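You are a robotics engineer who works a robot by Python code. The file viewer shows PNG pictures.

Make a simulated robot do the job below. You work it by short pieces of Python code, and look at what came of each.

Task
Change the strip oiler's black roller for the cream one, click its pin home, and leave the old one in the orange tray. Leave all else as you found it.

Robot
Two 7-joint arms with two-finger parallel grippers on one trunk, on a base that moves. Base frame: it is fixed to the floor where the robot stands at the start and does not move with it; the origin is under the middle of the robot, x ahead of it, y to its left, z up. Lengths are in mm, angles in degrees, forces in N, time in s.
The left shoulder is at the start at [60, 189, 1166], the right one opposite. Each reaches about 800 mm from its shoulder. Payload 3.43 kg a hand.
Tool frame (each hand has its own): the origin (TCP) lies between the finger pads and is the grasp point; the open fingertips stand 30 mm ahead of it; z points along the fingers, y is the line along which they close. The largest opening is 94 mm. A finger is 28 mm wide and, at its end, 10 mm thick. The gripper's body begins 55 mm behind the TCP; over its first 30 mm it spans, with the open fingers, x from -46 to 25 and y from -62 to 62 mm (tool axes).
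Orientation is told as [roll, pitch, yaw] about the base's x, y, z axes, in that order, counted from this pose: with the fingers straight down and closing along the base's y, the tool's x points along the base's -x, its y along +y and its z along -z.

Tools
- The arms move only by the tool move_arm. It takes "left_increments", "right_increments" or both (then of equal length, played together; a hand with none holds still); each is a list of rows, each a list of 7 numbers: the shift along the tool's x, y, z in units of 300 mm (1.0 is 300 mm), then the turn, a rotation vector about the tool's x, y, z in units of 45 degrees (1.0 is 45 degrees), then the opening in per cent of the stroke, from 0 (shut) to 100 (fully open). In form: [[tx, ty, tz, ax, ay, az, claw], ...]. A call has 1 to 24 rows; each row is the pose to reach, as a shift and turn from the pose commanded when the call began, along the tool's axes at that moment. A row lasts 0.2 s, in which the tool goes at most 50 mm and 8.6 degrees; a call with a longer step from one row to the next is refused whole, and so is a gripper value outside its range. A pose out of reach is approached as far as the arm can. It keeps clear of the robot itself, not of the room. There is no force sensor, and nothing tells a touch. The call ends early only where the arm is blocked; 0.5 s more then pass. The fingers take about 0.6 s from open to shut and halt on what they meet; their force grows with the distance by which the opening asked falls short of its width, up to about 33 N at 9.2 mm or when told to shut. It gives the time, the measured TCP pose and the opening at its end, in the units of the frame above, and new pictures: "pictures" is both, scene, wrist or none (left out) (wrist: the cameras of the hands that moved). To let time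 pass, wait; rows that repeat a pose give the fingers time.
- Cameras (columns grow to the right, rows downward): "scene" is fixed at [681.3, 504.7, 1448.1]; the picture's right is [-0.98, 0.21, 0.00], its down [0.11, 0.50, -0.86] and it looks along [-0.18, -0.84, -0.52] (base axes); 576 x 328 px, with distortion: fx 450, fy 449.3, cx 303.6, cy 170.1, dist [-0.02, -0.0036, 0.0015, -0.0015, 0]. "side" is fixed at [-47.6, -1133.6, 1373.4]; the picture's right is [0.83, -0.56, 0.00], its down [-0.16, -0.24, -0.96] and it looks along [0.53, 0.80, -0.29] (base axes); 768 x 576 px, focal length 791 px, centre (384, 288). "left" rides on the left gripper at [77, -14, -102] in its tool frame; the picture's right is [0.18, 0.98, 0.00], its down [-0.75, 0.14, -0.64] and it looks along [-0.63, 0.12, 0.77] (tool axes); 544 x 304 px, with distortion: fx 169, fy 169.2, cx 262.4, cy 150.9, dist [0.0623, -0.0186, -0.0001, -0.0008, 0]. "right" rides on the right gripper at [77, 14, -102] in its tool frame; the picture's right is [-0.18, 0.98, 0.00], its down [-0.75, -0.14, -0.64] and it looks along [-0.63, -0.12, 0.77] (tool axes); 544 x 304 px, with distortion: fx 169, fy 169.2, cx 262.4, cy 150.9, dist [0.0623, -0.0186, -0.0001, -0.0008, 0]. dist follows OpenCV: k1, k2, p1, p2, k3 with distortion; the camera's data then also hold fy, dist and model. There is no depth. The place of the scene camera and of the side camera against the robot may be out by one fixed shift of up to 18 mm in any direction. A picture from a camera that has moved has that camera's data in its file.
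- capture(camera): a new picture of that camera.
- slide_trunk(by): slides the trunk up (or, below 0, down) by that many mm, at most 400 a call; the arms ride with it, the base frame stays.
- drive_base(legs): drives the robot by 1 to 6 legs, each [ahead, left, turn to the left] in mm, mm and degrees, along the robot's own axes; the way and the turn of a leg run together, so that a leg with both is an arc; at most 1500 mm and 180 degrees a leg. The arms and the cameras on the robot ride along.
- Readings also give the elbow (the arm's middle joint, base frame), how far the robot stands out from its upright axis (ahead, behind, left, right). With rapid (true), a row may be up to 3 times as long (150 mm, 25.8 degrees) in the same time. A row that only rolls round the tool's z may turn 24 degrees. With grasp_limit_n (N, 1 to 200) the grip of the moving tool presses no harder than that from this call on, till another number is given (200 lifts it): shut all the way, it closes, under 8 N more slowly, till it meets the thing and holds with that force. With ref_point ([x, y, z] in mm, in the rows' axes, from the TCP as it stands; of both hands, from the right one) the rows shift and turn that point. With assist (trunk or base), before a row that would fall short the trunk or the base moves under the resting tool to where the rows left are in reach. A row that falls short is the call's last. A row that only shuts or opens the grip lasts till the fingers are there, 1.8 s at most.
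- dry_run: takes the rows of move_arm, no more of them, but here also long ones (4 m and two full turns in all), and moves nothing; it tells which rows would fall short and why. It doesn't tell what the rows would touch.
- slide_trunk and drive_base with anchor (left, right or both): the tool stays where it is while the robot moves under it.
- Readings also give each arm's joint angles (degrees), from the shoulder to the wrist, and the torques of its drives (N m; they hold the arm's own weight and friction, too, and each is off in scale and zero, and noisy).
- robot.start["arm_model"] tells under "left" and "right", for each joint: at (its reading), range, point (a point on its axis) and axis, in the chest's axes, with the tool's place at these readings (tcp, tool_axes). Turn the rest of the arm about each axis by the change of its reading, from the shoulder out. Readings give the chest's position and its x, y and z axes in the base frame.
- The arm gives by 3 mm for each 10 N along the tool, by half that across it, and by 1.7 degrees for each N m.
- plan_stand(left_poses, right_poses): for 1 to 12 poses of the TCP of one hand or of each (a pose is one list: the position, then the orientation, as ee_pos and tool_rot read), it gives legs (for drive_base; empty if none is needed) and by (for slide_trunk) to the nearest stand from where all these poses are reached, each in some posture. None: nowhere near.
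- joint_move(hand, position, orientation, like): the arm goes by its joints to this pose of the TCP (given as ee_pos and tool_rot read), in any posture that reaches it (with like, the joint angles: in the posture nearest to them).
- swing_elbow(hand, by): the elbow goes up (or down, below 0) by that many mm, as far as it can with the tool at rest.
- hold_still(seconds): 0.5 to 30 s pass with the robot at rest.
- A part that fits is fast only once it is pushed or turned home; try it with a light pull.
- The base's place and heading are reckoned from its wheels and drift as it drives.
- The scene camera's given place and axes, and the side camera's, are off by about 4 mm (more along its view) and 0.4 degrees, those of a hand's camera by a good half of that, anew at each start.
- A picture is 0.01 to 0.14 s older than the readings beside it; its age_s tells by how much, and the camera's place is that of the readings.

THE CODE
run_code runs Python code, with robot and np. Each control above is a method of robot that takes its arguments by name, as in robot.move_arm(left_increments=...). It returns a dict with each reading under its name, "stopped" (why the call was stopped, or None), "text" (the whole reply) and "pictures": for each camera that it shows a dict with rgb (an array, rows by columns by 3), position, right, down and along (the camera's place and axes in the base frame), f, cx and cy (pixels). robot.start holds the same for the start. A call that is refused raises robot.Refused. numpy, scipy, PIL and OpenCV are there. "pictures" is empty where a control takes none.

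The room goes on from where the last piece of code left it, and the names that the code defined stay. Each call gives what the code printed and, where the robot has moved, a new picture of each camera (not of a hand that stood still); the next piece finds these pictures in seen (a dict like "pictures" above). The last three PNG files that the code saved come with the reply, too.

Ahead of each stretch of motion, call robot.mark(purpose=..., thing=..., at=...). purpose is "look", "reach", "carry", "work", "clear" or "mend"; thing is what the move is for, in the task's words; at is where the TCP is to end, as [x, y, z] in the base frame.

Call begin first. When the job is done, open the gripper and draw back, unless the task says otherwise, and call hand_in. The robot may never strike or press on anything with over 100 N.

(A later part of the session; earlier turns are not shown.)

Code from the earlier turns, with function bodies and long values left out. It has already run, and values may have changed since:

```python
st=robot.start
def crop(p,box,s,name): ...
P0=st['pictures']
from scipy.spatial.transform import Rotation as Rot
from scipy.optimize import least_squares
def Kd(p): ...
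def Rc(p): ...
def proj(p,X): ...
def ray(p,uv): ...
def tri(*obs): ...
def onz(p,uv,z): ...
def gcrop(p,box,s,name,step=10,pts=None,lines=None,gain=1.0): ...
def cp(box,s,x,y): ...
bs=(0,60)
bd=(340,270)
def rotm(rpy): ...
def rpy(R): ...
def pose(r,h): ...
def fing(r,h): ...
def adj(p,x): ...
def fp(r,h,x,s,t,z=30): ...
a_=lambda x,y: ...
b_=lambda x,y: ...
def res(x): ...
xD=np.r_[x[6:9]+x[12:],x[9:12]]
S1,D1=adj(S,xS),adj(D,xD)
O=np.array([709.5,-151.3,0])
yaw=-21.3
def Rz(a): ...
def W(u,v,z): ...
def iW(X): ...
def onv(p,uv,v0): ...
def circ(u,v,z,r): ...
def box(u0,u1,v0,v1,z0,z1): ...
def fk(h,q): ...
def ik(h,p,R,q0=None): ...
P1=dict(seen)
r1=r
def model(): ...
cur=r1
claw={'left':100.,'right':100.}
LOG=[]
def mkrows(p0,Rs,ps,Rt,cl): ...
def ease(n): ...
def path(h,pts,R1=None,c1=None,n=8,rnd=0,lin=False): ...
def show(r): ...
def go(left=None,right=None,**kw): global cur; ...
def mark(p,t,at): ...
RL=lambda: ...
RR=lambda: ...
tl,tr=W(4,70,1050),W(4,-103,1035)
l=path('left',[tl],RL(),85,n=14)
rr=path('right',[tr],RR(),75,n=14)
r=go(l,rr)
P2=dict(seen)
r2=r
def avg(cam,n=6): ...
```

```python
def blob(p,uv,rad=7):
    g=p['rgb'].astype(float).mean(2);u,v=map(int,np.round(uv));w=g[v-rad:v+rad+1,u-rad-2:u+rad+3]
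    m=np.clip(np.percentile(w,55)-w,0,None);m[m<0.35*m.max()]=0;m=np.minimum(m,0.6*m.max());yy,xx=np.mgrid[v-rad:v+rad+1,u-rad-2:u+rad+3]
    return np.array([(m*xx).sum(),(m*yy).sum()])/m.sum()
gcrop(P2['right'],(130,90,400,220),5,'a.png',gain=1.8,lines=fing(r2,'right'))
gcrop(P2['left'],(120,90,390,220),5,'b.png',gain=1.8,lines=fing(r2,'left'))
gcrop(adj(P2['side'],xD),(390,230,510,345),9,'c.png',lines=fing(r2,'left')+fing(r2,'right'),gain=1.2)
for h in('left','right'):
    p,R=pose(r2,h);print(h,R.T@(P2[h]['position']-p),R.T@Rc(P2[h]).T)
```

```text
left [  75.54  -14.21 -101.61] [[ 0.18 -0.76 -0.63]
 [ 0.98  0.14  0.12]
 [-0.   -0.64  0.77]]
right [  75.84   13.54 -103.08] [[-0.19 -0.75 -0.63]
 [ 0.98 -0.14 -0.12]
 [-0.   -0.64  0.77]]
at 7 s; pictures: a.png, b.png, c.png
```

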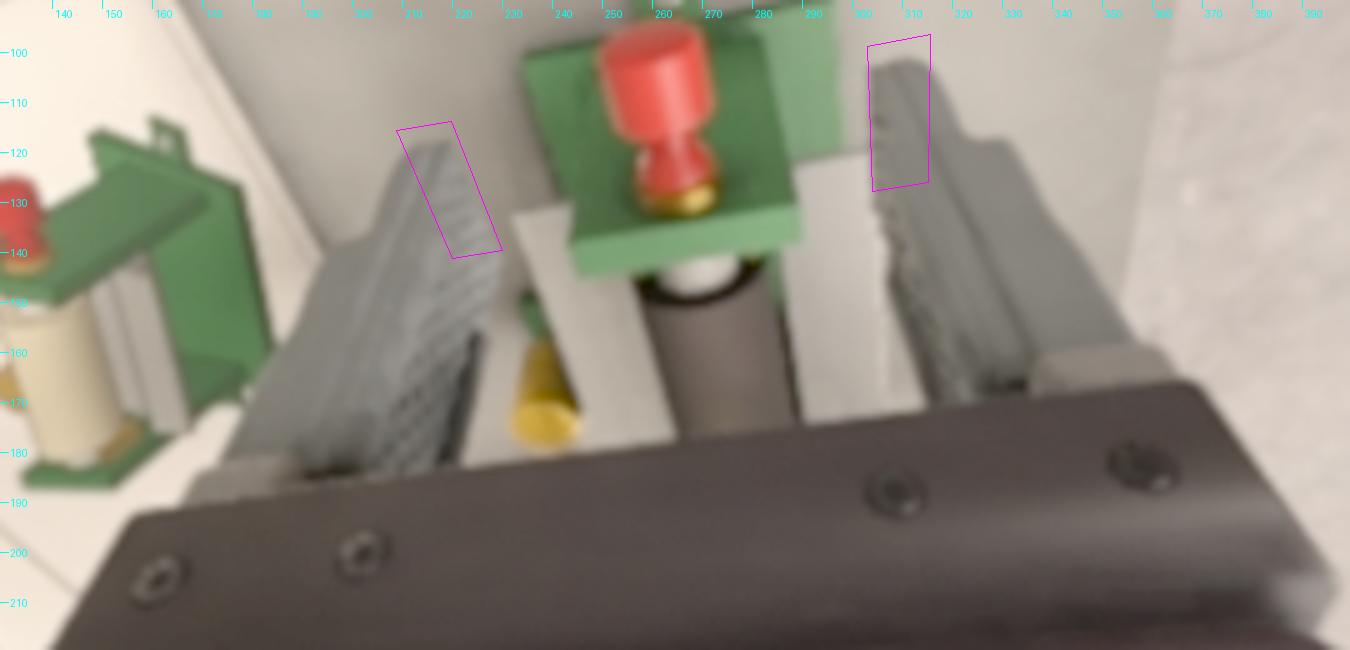

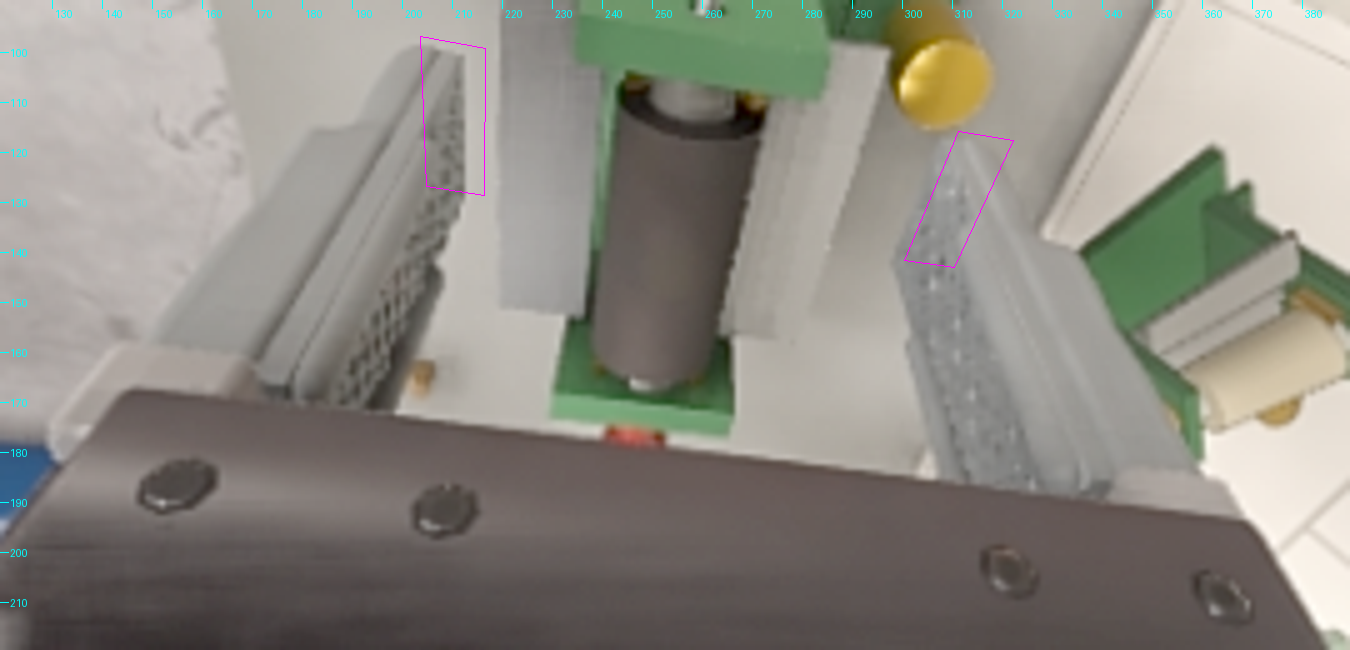

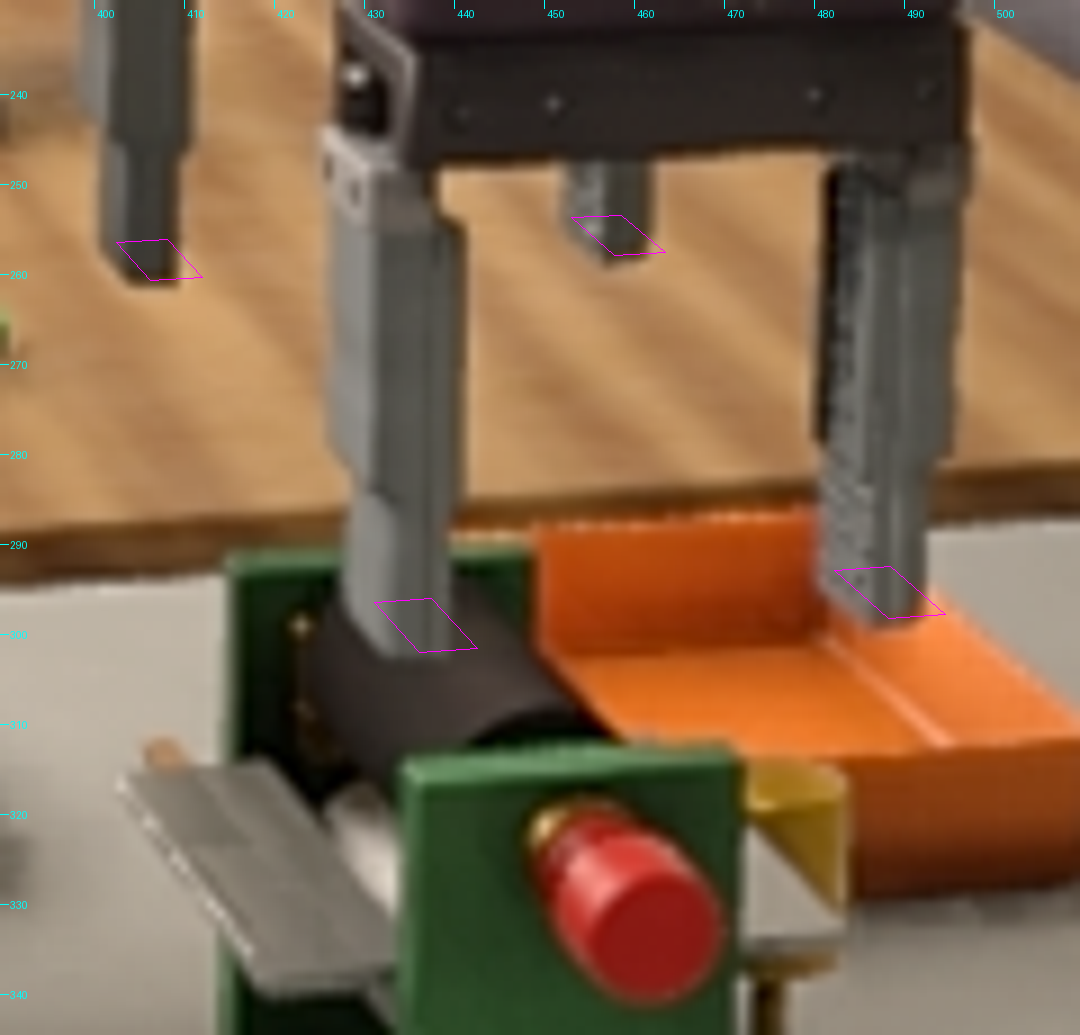

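```python
NOM={}
for h,s in(('left',-1),('right',1)):
    ms=[]
    for rr_,PP in((st,P0),(r1,P1),(r2,P2)):
        p,R=pose(rr_,h);t=R.T@(PP[h]['position']-p);M=R.T@Rc(PP[h]).T;ms.append(M);print(h,t,R@(t-[77,14*s,-102]))
    Mm=Rot.from_matrix(ms).mean();print(np.degrees((Rot.from_matrix(ms)*Mm.inv()).as_rotvec()))
    NOM[h]=(np.array([77,14*s,-102.]),Mm.as_matrix())
rc=robot.capture(camera='right');print(rc['text'],rc['pictures']['right']['position'],P2['right']['position'],seen['right']['position'])
```

```text
left [  77.58  -16.2  -102.76] [-0.58 -2.2   0.77]
left [  76.47  -15.54 -102.13] [-0.06 -1.63  0.13]
left [  75.54  -14.21 -101.61] [-0.73 -1.28 -0.39]
[[ 0.03 -0.12 -0.06]
 [-0.04 -0.07  0.03]
 [ 0.    0.18  0.03]]
right [  75.27   15.43 -102.9 ] [1.72 1.43 0.9 ]
right [  76.99   16.03 -101.67] [ 0.73  1.89 -0.33]
right [  75.84   13.54 -103.08] [0.85 0.92 1.07]
[[-0.    0.1   0.04]
 [ 0.1  -0.04 -0.06]
 [-0.1  -0.06  0.02]]
taken [ 633.2 -312.3 1138.5] [ 633.2 -312.3 1138.5] [ 633.2 -312.3 1138.5]
at 7 s; pictures: none, as the robot has not moved
```

```python
def tool_from_cam(p,h):
    t,M=NOM[h];R=Rc(p).T@M.T;return np.array(p['position'])-R@t,R
def pick(box,s,d): return {k:np.array(cp(box,s,*v)) for k,v in d.items()}
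# oiler-frame points; names: N near(-v) F far(+v), o outer i inner, m -u p +u
def opts(g):
    cw,co,ci,ct,bu,bv,bz,sv,sz,pu,pv,pz,cu,cv,cz,tz=g
    d={}
    for a,s in(('N',-1),('F',1)):
        for b,t in(('m',-1),('p',1)):
            d[a+'o'+b]=(t*cw,s*co,ct);d[a+'i'+b]=(t*cw,s*ci,ct);d[a+'bot'+b]=(t*cw,s*co,bz);d[a+'base'+b]=(t*bu,s*bv,bz);d[a+'pl'+b]=(t*pu,s*pv,pz)
        d[a+'scr']=(0,s*sv,sz)
    d['cup']=(cu,cv,cz);return d
g0=np.array([30,67,57,964.6,54.5,74.5,858,86,855,54,56,926,68,40,930,0.])
OBS=[
 ('right',P2['right'],pick((200,70),9,dict(Nbasem=(870,178),Nbasep=(312,290),Nom=(808,547),Nop=(395,620),Nim=(817,612),Nip=(412,682),Nbotm=(742,240),Nscr=(571,165),Nplp=(292,568),cup=(353,945)))),
 ('left',P2['left'],pick((195,40),8,dict(Fbasem=(259,156),Fbasep=(800,258),Fom=(328,422),Fop=(728,483),Fim=(322,500),Fip=(714,560),Fbotm=(388,217),Fbotp=(678,272),Nim=(285,1030),Nip=(576,1060),Nom=(280,1068),Nop=(568,1097),Fscr=(548,130),cup=(912,535),Fplm=(203,375),Nplm=(200,893),Fplp=(825,480)))),
 ('right',P1['right'],pick((290,0),5,dict(Nbasem=(152,378),Fbasem=(530,290),Fom=(688,453),Fop=(617,613),Fim=(652,450),Fip=(585,617),Nplm=(250,418),Nscr=(121,497),cup=(450,650),Tpm=(596,751),Tmm=(668,553),Tpp=(960,698)))),
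 ('left',P1['left'],pick((90,50),5,dict(Nbasem=(328,127),Fbasem=(712,195),Nom=(212,303),Nim=(243,308),Nop=(262,455),Nip=(290,455),Fim=(616,367),Fom=(645,370),Fip=(616,502),Fop=(642,505),Fscr=(730,314),Nplm=(295,201),Fplm=(634,254),Tpm=(815,634),Tmm=(843,483),Tpp=(1088,663)))),
 ('S',S1,{**pick((140,180),9,dict(Nbasem=(1005,590),Fbasem=(815,1085),Fbasep=(280,1022),Nom=(852,203),Nop=(580,178),Nim=(845,232),Nip=(563,210),Fom=(645,622),Fop=(330,592),Fim=(660,585),Fip=(345,552),Nplm=(963,392),Fplm=(805,757),Fscr=(517,1110),cup=(190,675),Fbotm=(693,1040))),**pick(bs,4,dict(Tpm=(298,997),Tmm=(555,1025)))}),
 ('D',D1,{**pick((390,280),10,dict(Nbasem=(315,1035),Fbasem=(97,697),Nbasep=(966,975),Nom=(462,368),Nop=(824,342),Nim=(445,345),Fom=(248,115),Fop=(585,97),Fim=(264,135),Nplm=(290,585),Fplm=(130,362),Nbotm=(455,990),Nbotp=(808,970))),**pick(bd,6,dict(Tpm=(1028,250),Tpp=(858,103)))})]
# gripper points: (kind, x sign, y sign, outer)
GOB=[('right',r2['right_gripper_width'],[(('f',1,-1,0),cp((200,70),9,180,433)),(('f',-1,-1,0),cp((200,70),9,272,650)),(('f',1,1,0),cp((200,70),9,936,300)),(('f',-1,1,0),cp((200,70),9,940,540))]
      +[(('s',k,s),cp((130,90),5,*u)) for k,s,u in[(0,-1,(159,580)),(1,-1,(363,554)),(1,1,(896,491)),(0,1,(1143,466)),(2,-1,(133,513)),(2,1,(1195,381))]]),
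     ('left',r2['left_gripper_width'],[(('f',1,-1,0),cp((195,40),8,141,488)),(('f',-1,-1,0),cp((195,40),8,143,715)),(('f',1,1,0),cp((195,40),8,905,622)),(('f',-1,1,0),cp((195,40),8,828,815))]
      +[(('s',k,s),cp((120,90),5,*u)) for k,s,u in[(0,-1,(178,486)),(1,-1,(445,510)),(1,1,(1008,571)),(0,1,(1223,598)),(2,-1,(122,390)),(2,1,(1252,519))]])]
c2=lambda *u:cp((390,230),9,*u);c1=lambda *u:cp((330,160),9,*u)
DOB=[(0,r2['right_gripper_width'],[(('f',1,1,1),c2(385,657)),(('f',1,1,0),c2(452,653)),(('f',-1,1,1),c2(341,605)),(('f',1,-1,0),c2(868,628)),(('f',1,-1,1),c2(927,622)),(('f',-1,-1,0),c2(817,580))]),
     (1,r2['left_gripper_width'],[(('f',-1,-1,1),c2(128,289)),(('f',-1,-1,0),c2(181,287)),(('f',1,-1,1),c2(101,255)),(('f',-1,1,0),c2(600,266)),(('f',-1,1,1),c2(652,262)),(('f',1,1,0),c2(565,233))]),
     (2,r1['right_gripper_width'],[(('f',1,-1,1),c1(700,866)),(('f',-1,-1,1),c1(888,860)),(('f',1,1,0),c1(545,702))]),
     (3,r1['left_gripper_width'],[(('f',1,-1,1),c1(238,587)),(('f',-1,-1,1),c1(388,583)),(('f',1,1,0),c1(143,474))])]
def mountcam(p,h,m,tp,tR):
    t,M=NOM[h];q=dict(p);q['position']=tp+tR@(t+m[:3]);C=tR@Rot.from_rotvec(np.radians(m[3:])).as_matrix()@M
    q['right'],q['down'],q['along']=C.T;return q
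def gp(k,w,G):
    if k[0]=='f':return np.array([k[1]*G[0],k[2]*(w/2+G[1]+k[3]*G[3]),G[2]])
    if k[1]<2:return np.array([G[4],k[2]*G[6+k[1]],G[5]])
    return np.array([G[8],k[2]*G[9],G[10]])
G0=np.array([13,0,29.5,10,25,-62,35,20,22,42,-54.])
def unpack(x):
    return dict(o=x[:3],g=g0+x[3:19],left=x[19:25],right=x[25:31],S=x[31:37],D=x[37:43],G=G0+x[43:54],T=x[54:63].reshape(3,3),n=x[63:].reshape(-1,6))
T0={'Tpm':(182,155,883.4),'Tmm':(71,153,883.4),'Tpp':(182,319,883.4)}
Oa,yawa=O.copy(),yaw
def cams(z):
    cs=[];ts=[];j=0
    for h,p,_ in OBS:
        if h in('S','D'):cs.append(adj(p,z[h]));ts.append(None)
        else:
            tp,tR=tool_from_cam(p,h);n=z['n'][j];j+=1;tp=tp+n[:3];tR=Rot.from_rotvec(np.radians(n[3:])).as_matrix()@tR
            cs.append(mountcam(p,h,z[h],tp,tR));ts.append((tp,tR))
    return cs,ts
def res(x,verbose=False):
    z=unpack(x);d=opts(z['g']);d.update({k:np.array(v)+z['T'][i] for i,(k,v) in enumerate(T0.items())})
    Ro=Rz(yawa+z['o'][2]);Oo=Oa+np.r_[z['o'][:2],0];cs,ts=cams(z);r=[]
    for c,(h,p,ob) in zip(cs,OBS):
        e=proj(c,np.array([d[k] for k in ob],float)@Ro.T+Oo)-np.array(list(ob.values()));r+=list(e.ravel()/.45)
        if verbose:print(h,'rms',np.sqrt((e**2).mean()).round(2),{k:v.round(1).tolist() for k,v in zip(ob,e) if np.abs(v).max()>.9})
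    for h,w,ob in GOB:
        c=mountcam(P2[h],h,z[h],np.zeros(3),np.eye(3));e=proj(c,[gp(k,w,z['G']) for k,_ in ob])-np.array([u for _,u in ob]);r+=list(e.ravel()/.7)
        if verbose:print('grip',h,e.round(1).tolist())
    for i,w,ob in DOB:
        tp,tR=ts[i];e=proj(cs[5],[tp+tR@gp(k,w,z['G']) for k,_ in ob])-np.array([u for _,u in ob]);r+=list(e.ravel()/.6)
        if verbose:print('D fingers',i,e.round(1).tolist())
    pr=np.array([2.3]*3+[.25]*3)
    return np.r_[r,x[3:19]/10,z['left']/pr,z['right']/pr,z['S']/[8,8,4,.3,.3,.6],z['D']/[8,8,4,.3,.3,.6],x[43:54]/[1.5,.7,1,1.5,8,8,8,8,8,8,8],x[54:63]/20,(z['n']/[.5,.5,.5,.08,.08,.08]).ravel()]
def solve():
    n=sum(h in('left','right') for h,_,_ in OBS)
    o=least_squares(res,np.zeros(63+6*n),loss='soft_l1',f_scale=2);res(o.x,True);z=unpack(o.x)
    sd=np.sqrt(np.diag(np.linalg.inv(o.jac.T@o.jac)))
    for k in z:print(k,z[k])
    print('sd',sd[:7]);return z
Z=solve()
```

```text
right rms 0.23 {}
left rms 0.37 {'Fop': [0.7, 0.9], 'Fim': [-0.4, -1.0]}
right rms 0.64 {'Fop': [0.1, -0.9], 'Fim': [-0.8, 1.4], 'Tmm': [0.1, 1.7]}
left rms 0.53 {'Nbasem': [0.2, -1.3], 'Nplm': [-0.7, -1.3]}
S rms 0.34 {}
D rms 0.3 {'Nbotm': [-0.3, 1.1]}
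grip right [[0.6, -0.1], [-0.0, -0.2], [-0.9, -0.1], [-0.3, 0.2], [0.2, 0.6], [-0.1, 0.5], [-0.3, 0.2], [-0.1, -0.2], [-0.3, 0.4], [0.3, -0.9]]
grip left [[0.1, -0.0], [0.1, -0.4], [0.5, -0.2], [0.1, 0.2], [-0.3, -0.3], [0.0, -0.0], [0.3, -0.1], [-0.2, -0.4], [0.4, -0.1], [-0.3, 0.7]]
D fingers 0 [[0.1, 0.1], [-0.7, 0.1], [0.4, 0.5], [-0.0, -0.3], [-0.2, -0.0], [-0.0, -0.2]]
D fingers 1 [[-0.0, 0.2], [-0.0, 0.2], [-0.5, -0.2], [0.3, 0.0], [0.2, 0.2], [-0.3, -0.4]]
D fingers 2 [[0.1, 0.2], [-0.1, -0.2], [-0.6, -0.7]]
D fingers 3 [[0.3, 0.1], [-0.2, -0.2], [0.4, -0.2]]
o [5.62 2.39 0.64]
g [ 29.62  66.8   56.41 965.29  53.78  73.56 858.76  86.48 856.8   53.35  55.5  926.88  74.77  44.42 918.27   0.  ]
left [ 0.46  1.7   0.55 -0.28 -0.14 -0.05]
right [ 1.97  0.52 -2.73 -0.12  0.07  0.18]
S [-1.52 -3.7  -1.34  0.15 -0.09  0.56]
D [13.26  0.28  0.75 -0.04  0.01  0.36]
G [ 13.46   0.65  29.77  10.07  23.   -63.14  40.04  21.98  22.03  47.87 -54.33]
T [[-0.01 -1.61  1.31]
 [-0.54 -2.67 -0.54]
 [ 1.95  2.41 -0.85]]
n [[-1.1  -0.24 -0.24 -0.01  0.06  0.01]
 [-0.29  0.39  0.31 -0.   -0.   -0.06]
 [ 0.66 -0.33 -0.52 -0.02 -0.03 -0.07]
 [ 0.49  0.2   0.46 -0.01 -0.01  0.09]]
sd [0.45 0.4  0.13 0.15 0.26 0.28 0.98]
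at 7 s; pictures: none, as the robot has not moved
```

```python
O=Oa+np.r_[Z['o'][:2],0];yaw=yawa+Z['o'][2];print(O,yaw)
CS,TS=cams(Z)
for (tp,tR),rr_,h in zip(TS[:4],(r2,r2,r1,r1),('right','left','right','left')):
    p,R=pose(rr_,h);print(h,iW(tp),rpy(Rz(-yaw)@tR),'read',iW(p),rpy(Rz(-yaw)@R))
def linedist(c,uv,u0,z0):
    o,d=ray(c,uv);o=iW(o);d=d@Rz(yaw);n=np.cross(d,[0,1,0]);n/=np.linalg.norm(n);return abs((o-[u0,0,z0])@n)
kn=[(0,cp((200,70),9,*u)) for u in[(450,300),(470,390),(640,265),(655,350)]]+[(3,cp((90,50),5,*u)) for u in[(140,312),(185,318),(130,379),(170,384)]]+[(5,b_(622,545)),(5,b_(760,455))]
o=least_squares(lambda x:[linedist(CS[i],u,x[0],x[1])-x[2] for i,u in kn],[0,948,13]);print('knob',o.x,o.fun)
ro=[(0,cp((200,70),9,*u)) for u in[(520,720),(585,965)]]+[(1,cp((195,40),8,*u)) for u in[(386,570),(350,930),(618,630),(550,900)]]+[(4,a_(*u)) for u in[(462,515),(590,305),(660,560),(760,385)]]+[(5,b_(560,175)),(5,b_(660,290))]+[(2,cp((290,0),5,*u)) for u in[(350,615),(520,587)]]
o=least_squares(lambda x:[linedist(CS[i],u,x[0],x[1])-x[2] for i,u in ro],[0,948,19]);print('roller',o.x,o.fun)
print('hole',onv(CS[4],a_(488,672),67),onv(CS[1],cp((195,40),8,532,410),67))
za=948.5
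def model():
    L=box(-29.7,29.7,-66.8,-56.5,858.8,965.3)[1:2]+box(-29.7,29.7,56.5,66.8,858.8,965.3)[1:2]
    L+=[circ(0,v,za,19) for v in(-43,43)]+[circ(0,v,za,12.5) for v in(-88,-109)]+[circ(0,v,za,11.5) for v in(-55,55)]+[circ(0,70,za,2.5)]
    return L
gcrop(CS[0],(220,80,310,180),10,'a.png',gain=1.3,lines=model())
gcrop(CS[1],(215,70,300,185),10,'b.png',gain=1.3,lines=model())
gcrop(CS[3],(100,90,240,155),9,'c.png',gain=1.3,lines=model())
```

```text
[ 715.12 -148.91    0.  ] -20.662142413960833
right [  -4.45 -106.04 1035.99] [-0.15  0.27 89.15] read [  -3.82 -106.7  1035.1 ] [-0.3   0.3  89.16]
left [  -1.31   65.61 1052.17] [ -0.1    0.38 -90.93] read [  -0.61   66.47 1052.5 ] [ -0.1    0.2  -90.84]
right [-107.62 -189.29 1144.23] [-0.01  0.23 -0.35] read [-108.45 -191.15 1145.  ] [ 0.1   0.3  -0.34]
left [-115.63  123.94 1116.19] [ 0.03  0.12 -0.38] read [-116.66  125.1  1115.5 ] [ 0.    0.2  -0.44]
knob [ -0.39 950.96  12.18] [ 0.13  0.7   0.48  0.43 -0.97 -0.67 -0.27 -0.48  0.76 -0.12]
roller [  0.02 950.3   19.1 ] [-0.39  0.83  0.4   0.13  0.7  -0.35  0.09 -0.88 -1.24  0.72  0.63 -0.55 -0.15  0.04]
hole [  1.37  67.   949.46] [ -0.11  67.   947.92]
at 7 s; pictures: a.png, b.png, c.png
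```

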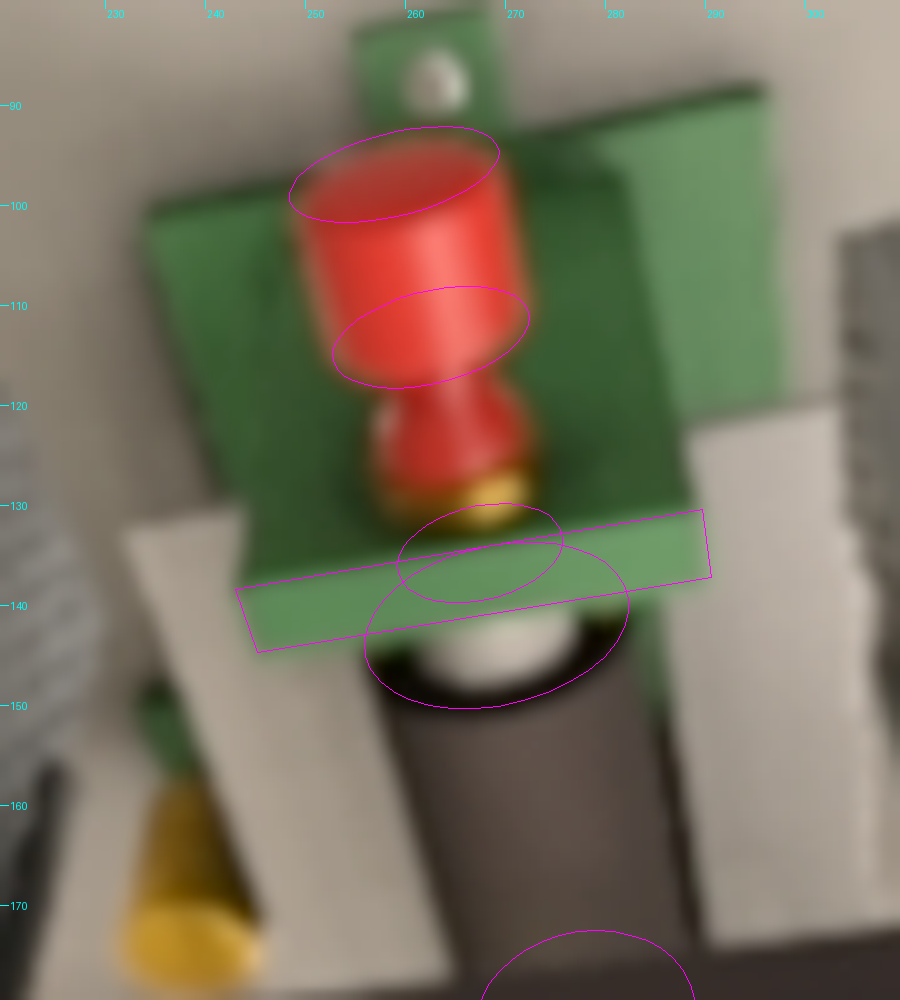

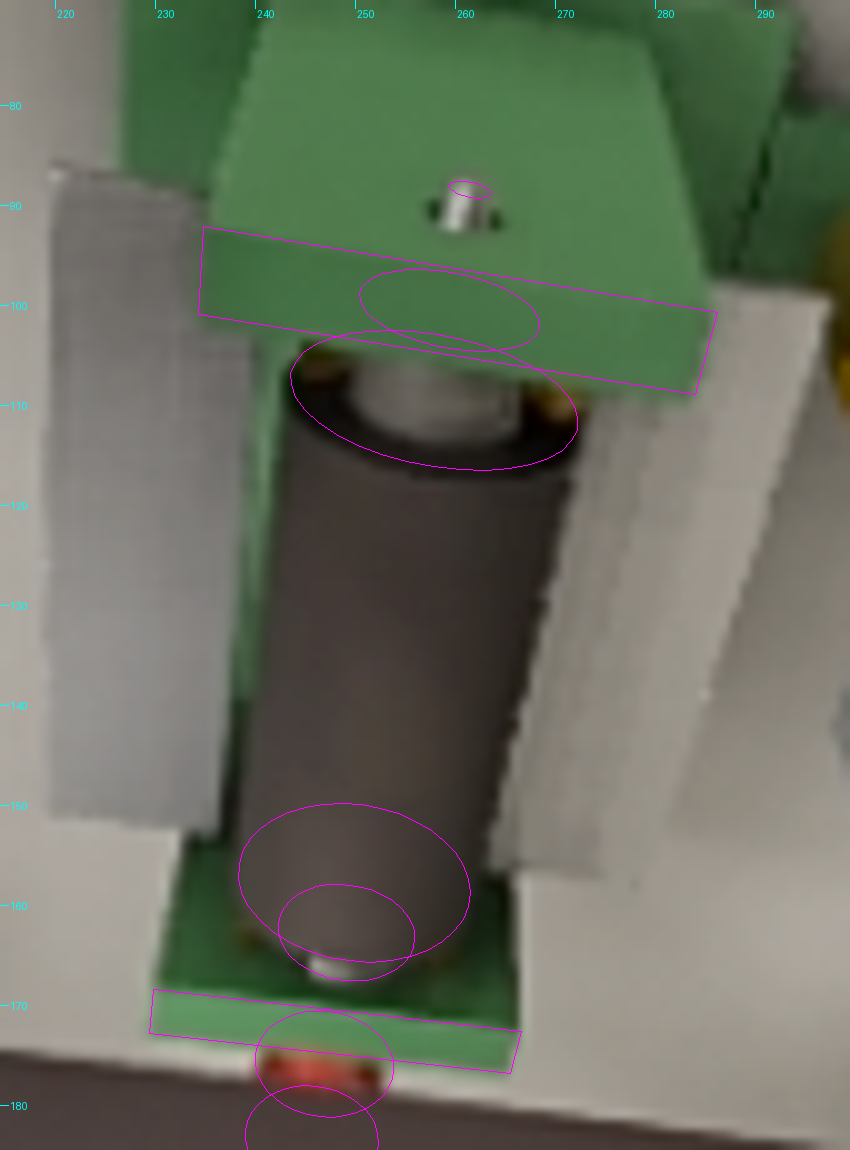

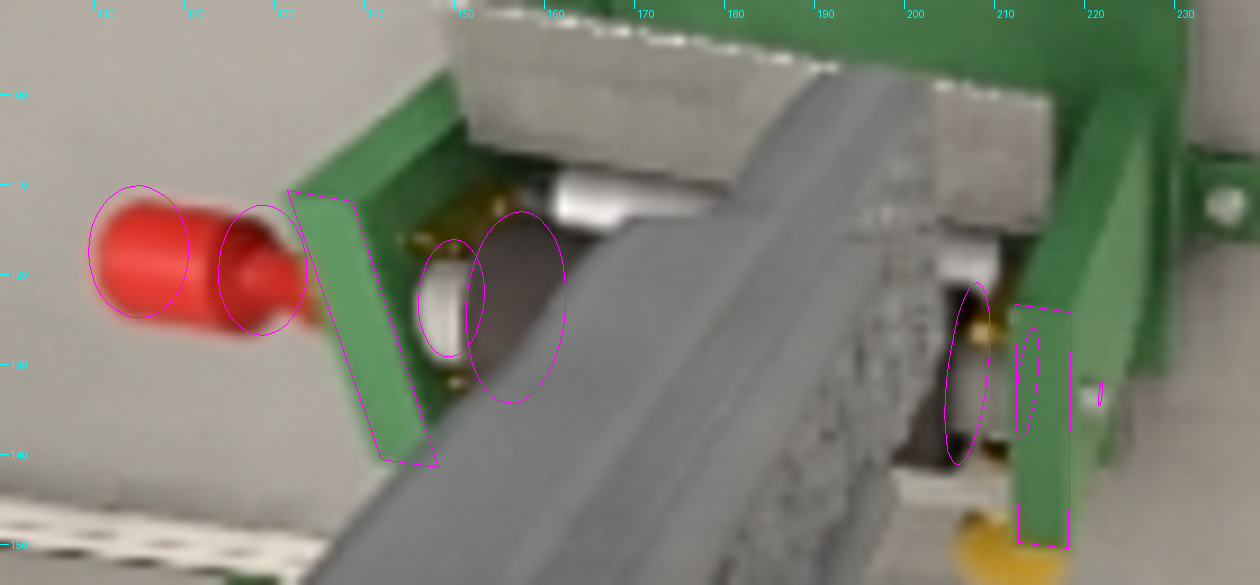

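```python
za=949.5
def hcam(p,h):
    tp,tR=tool_from_cam(p,h);return mountcam(p,h,Z[h],tp,tR)
def est(h,p=None):
    p=p or robot.capture(camera=h)['pictures'][h]
    tp,tR=tool_from_cam(p,h);a,R=pose(cur,h)
    Rm=Rot.from_matrix([tR,R]).mean().as_matrix()
    print(h,'cam-derived',iW(tp),rpy(Rz(-yaw)@tR),' read',iW(a),rpy(Rz(-yaw)@R));return (tp+a)/2,Rm
tr=W(0,-97,za+5)
mark('reach',"strip oiler's pin (red knob)",tr)
r=go(right=path('right',[tr],RR(),45,n=7))
P3={c:avg(c) for c in('right','left','side','scene')};r3=r
est('right',P3['right'])
def model():
    L=box(-29.7,29.7,-66.8,-56.5,858.8,965.3)[1:2]+box(-29.7,29.7,56.5,66.8,858.8,965.3)[1:2]
    L+=[circ(0,v,za,19) for v in(-43,43)]+[circ(0,v,za,12) for v in(-87,-107)]
    return L
gcrop(hcam(P3['right'],'right'),(190,90,340,200),7,'a.png',gain=1.3,lines=model())
gcrop(adj(adj(P3['side'],xD),Z['D']),(410,270,510,370),10,'b.png',gain=1.3,lines=fing(r,'right'))
```

```text
left W [  -0.78   66.63 1052.9 ] rot [ -0.1    0.2  -90.84] w 80.0 q [-21.5, 25.0, 14.3, 91.7, -0.2, 49.0, -68.7] tq [0.82, -11.65, -9.1, -4.47, -0.1, -0.03, 0.12]
right W [ -0.49 -97.96 955.2 ] rot [ 0.2  -0.2  89.96] w 41.9 q [-8.4, 31.5, 19.8, 97.2, 0.3, 31.6, -82.3] tq [0.25, -13.1, -9.13, -3.26, 0.02, 0.12, -0.02]
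t 8.6 stopped None chest [303.2, 44.9, 1166.2] [299.7, 46.7, -21.1]
right cam-derived [ -0.3  -97.69 955.25] [ 0.26 -0.23 90.19]  read [ -0.49 -97.96 955.2 ] [ 0.2  -0.2  89.96]
at 9 s; pictures: scene, right, side, a.png, b.png
```

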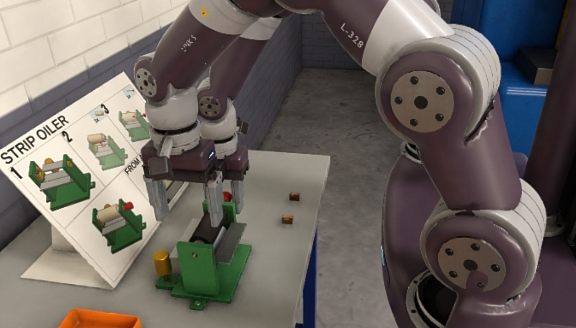

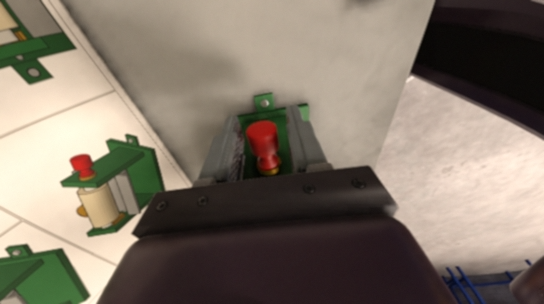

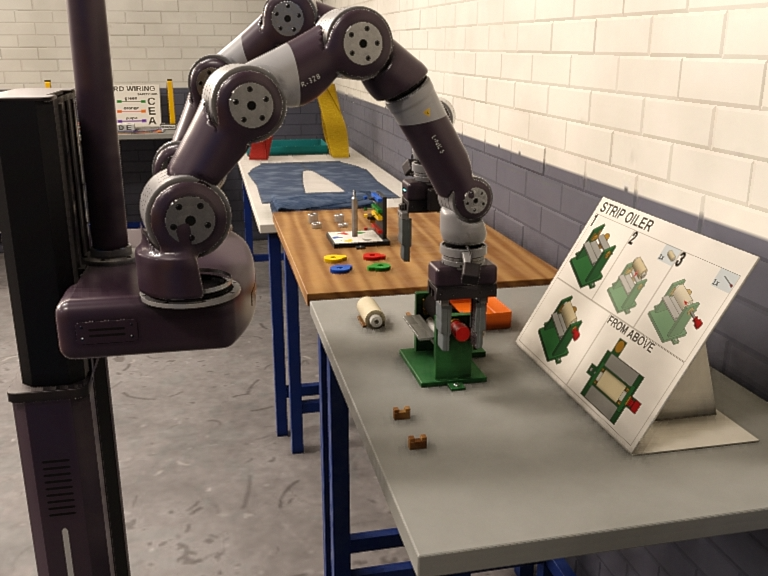

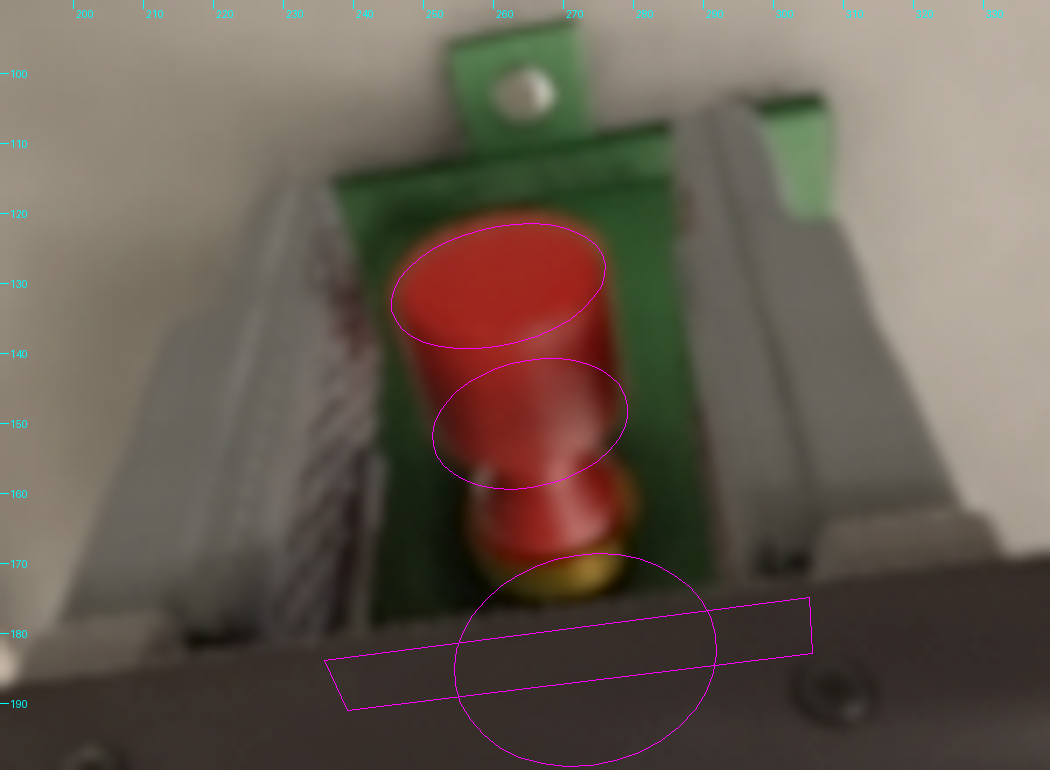

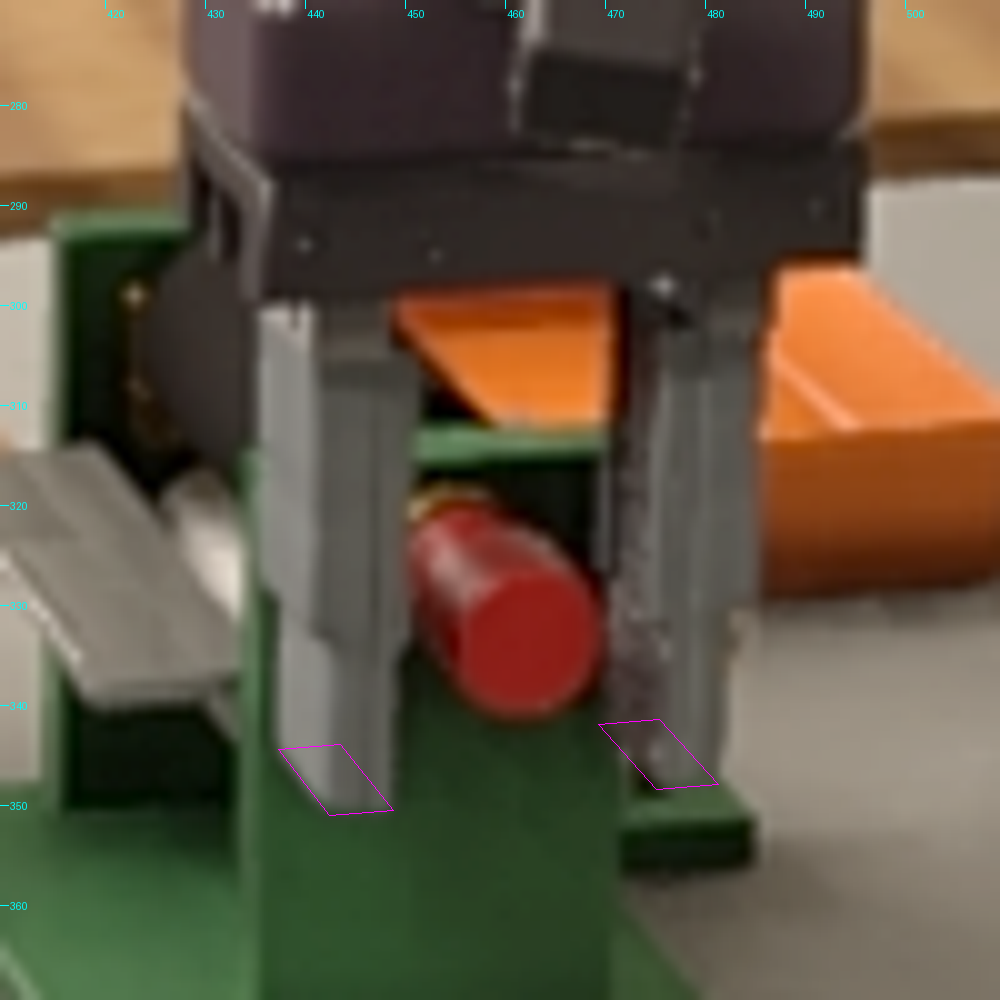

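```python
pg,Rg=est('right',P3['right'])
mark('work',"strip oiler's pin",W(0,-127,za+5))
r=go(right=[[0,0,0,0,0,0,0]]);rg=r
ax=Rz(yaw)@np.array([0,1.,0])
def slide(ds,c=0,extra=np.zeros(3)):
    n=len(ds);return [[*map(float,Rg.T@(ax*d+Rz(yaw)@extra*(i+1)/n)/300),0,0,0,c] for i,d in enumerate(ds)]
Pg=avg('right');est('right',Pg)
r=go(right=slide([-2,-5,-9,-14,-20,-26,-30]))
P4={c:avg(c) for c in('right','left','side','scene')};est('right',P4['right'])
gcrop(Pg,(190,90,340,200),6,'a.png',gain=1.3)
gcrop(P4['right'],(190,90,340,200),6,'b.png',gain=1.3)
gcrop(P4['left'],(215,70,300,185),8,'c.png',gain=1.3)
```

```text
right cam-derived [ -0.3  -97.69 955.25] [ 0.26 -0.23 90.19]  read [ -0.49 -97.96 955.2 ] [ 0.2  -0.2  89.96]
left W [  -1.96   66.07 1053.1 ] rot [ -0.1    0.3  -90.84] w 80.0 q [-21.5, 25.0, 14.3, 91.7, -0.2, 49.0, -68.7] tq [0.87, -12.1, -9.13, -4.48, -0.13, -0.04, 0.1]
right W [  0.18 -98.88 955.1 ] rot [ 0.2  -0.1  89.96] w 24.0 q [-8.4, 31.5, 19.7, 97.1, 0.2, 31.7, -82.2] tq [-1.64, -13.57, -8.98, -2.98, 0.5, 0.06, 0.02]
t 9.4 stopped None chest [303.2, 42.1, 1165.2] [299.7, 46.6, -21.1]
right cam-derived [ -0.55 -98.5  954.83] [ 0.27 -0.07 90.18]  read [  0.18 -98.88 955.1 ] [ 0.2  -0.1  89.96]
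left W [  -0.34   67.43 1053.6 ] rot [ -0.1    0.1  -90.84] w 80.0 q [-21.5, 25.0, 14.3, 91.7, -0.2, 49.0, -68.7] tq [0.61, -11.7, -9.05, -4.78, -0.14, 0.01, 0.09]
right W [   0.24 -124.83  956.1 ] rot [ 0.3  -0.2  90.26] w 23.9 q [-4.5, 31.2, 20.0, 97.5, 0.5, 31.5, -86.7] tq [3.34, -13.77, -9.24, -3.23, -0.87, -0.05, 0.11]
t 11.2 stopped None chest [302.1, 44.8, 1164.9] [299.7, 46.7, -21.1]
right cam-derived [  -0.44 -123.32  954.67] [ 0.4  -0.13 90.41]  read [   0.24 -124.83  956.1 ] [ 0.3  -0.2  90.26]
at 11 s; pictures: scene, right, side, a.png, b.png, c.png
```

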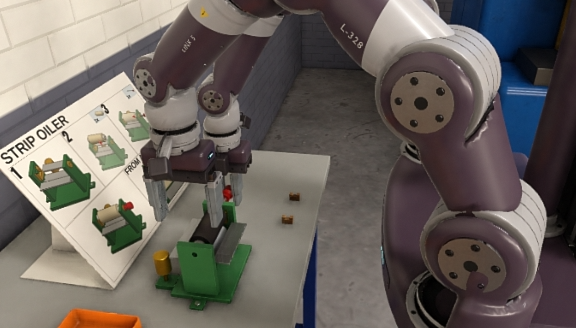

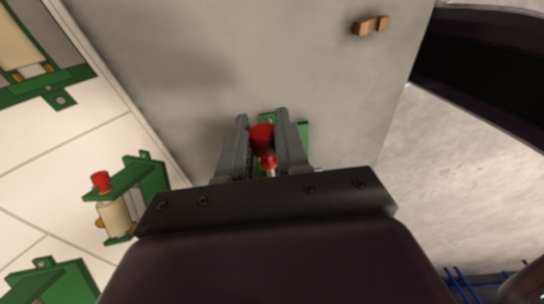

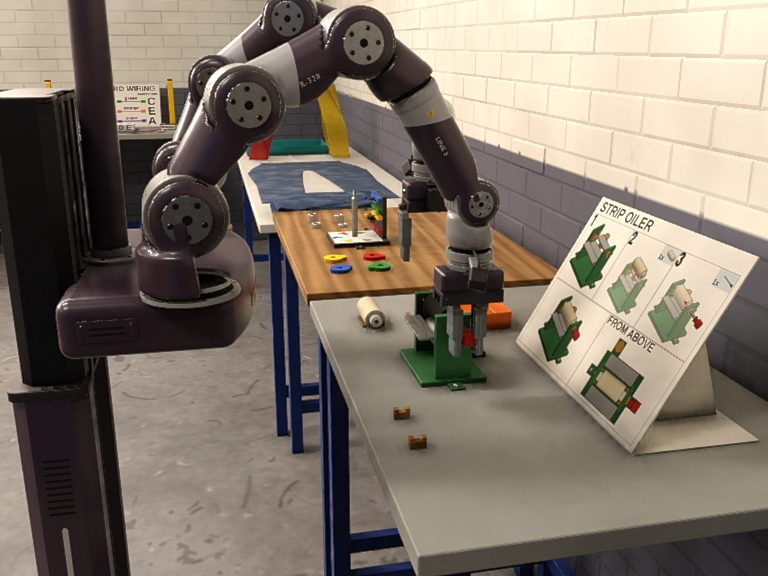

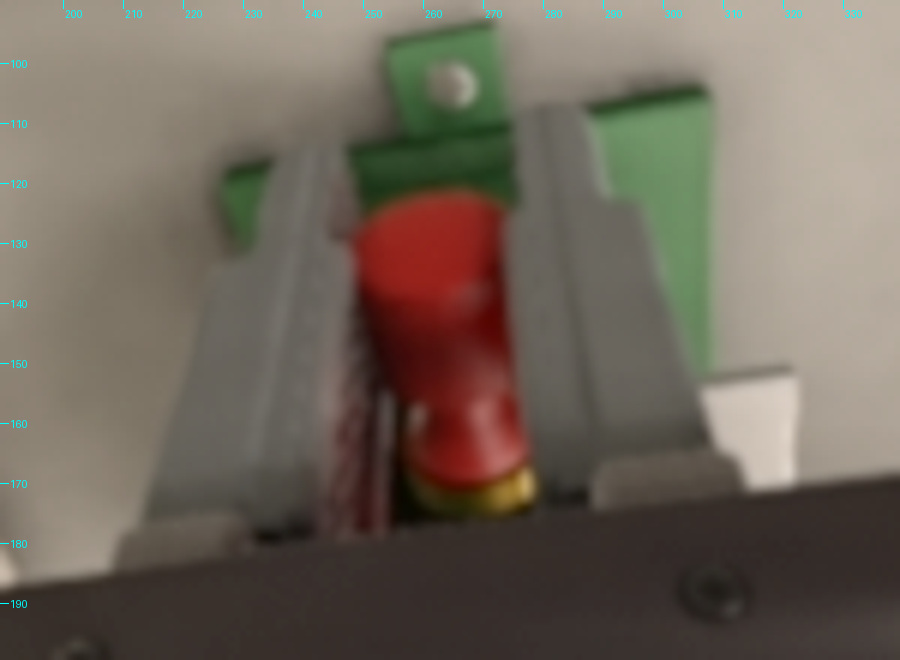

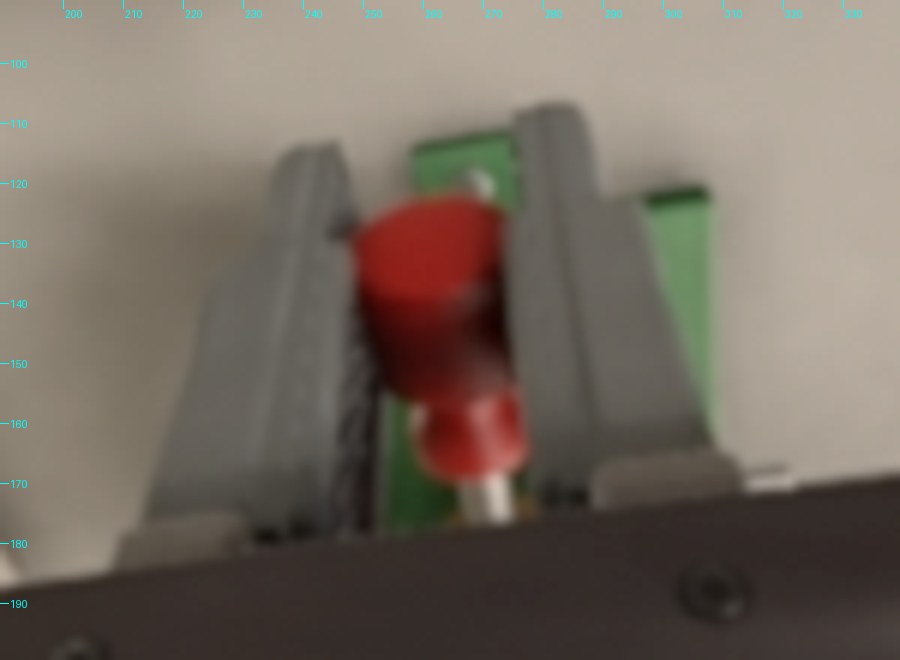

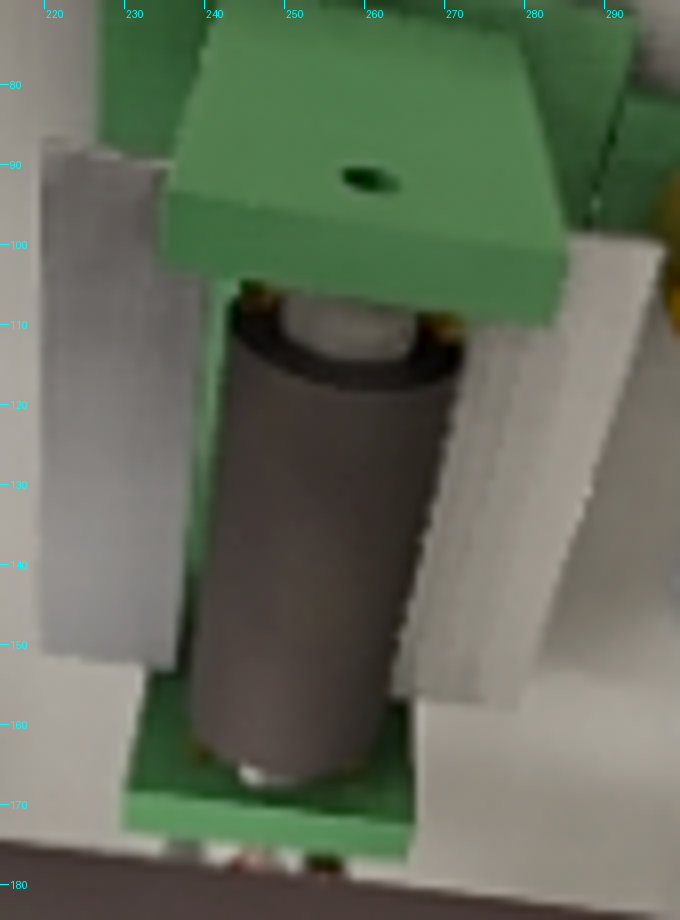

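```python
n=14
tl=W(0,0,za+21)
l=path('left',[W(0,0,1020),tl],RL(),64,n=n,rnd=45)
rr=slide(-102*ease(n))
print(robot.dry_run(left_increments=l,right_increments=rr)['text'])
mark('work',"strip oiler's pin (drawn out); left hand goes to the black roller",W(0,-228,za+5))
r=go(l,rr)
P5={c:avg(c) for c in('right','left','side','scene')};r5=r;est('right',P5['right']);est('left',P5['left'])
gcrop(hcam(P5['left'],'left'),(170,60,350,200),6,'a.png',gain=1.3,lines=model())
gcrop(P5['side'],(390,270,530,380),8,'b.png',gain=1.3)
gcrop(P5['scene'],(160,130,290,290),7,'c.png',gain=1.3)
```

```text
every row is in reach
left W [ -1.38  -2.64 968.  ] rot [  0.3    0.1  -89.94] w 60.2 q [-29.6, 37.5, 17.1, 84.0, -0.5, 41.0, -59.4] tq [0.68, -13.79, -9.61, -3.93, -0.12, -0.02, 0.1]
right W [   0.6  -230.93  956.1 ] rot [ 0.3   0.   90.16] w 23.9 q [10.2, 31.8, 19.8, 96.0, 0.0, 32.5, -100.7] tq [0.0, -14.1, -9.52, -3.26, 0.17, 0.05, 0.01]
t 15.0 stopped None chest [303.2, 43.0, 1165.3] [299.7, 46.7, -21.1]
right cam-derived [  -0.62 -229.24  955.88] [ 0.24 -0.03 90.29]  read [   0.6  -230.93  956.1 ] [ 0.3   0.   90.16]
left cam-derived [ -0.64  -3.92 968.03] [  0.29   0.25 -89.95]  read [ -1.38  -2.64 968.  ] [  0.3    0.1  -89.94]
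at 15 s; pictures: scene, right, left, side, a.png, b.png, c.png
```

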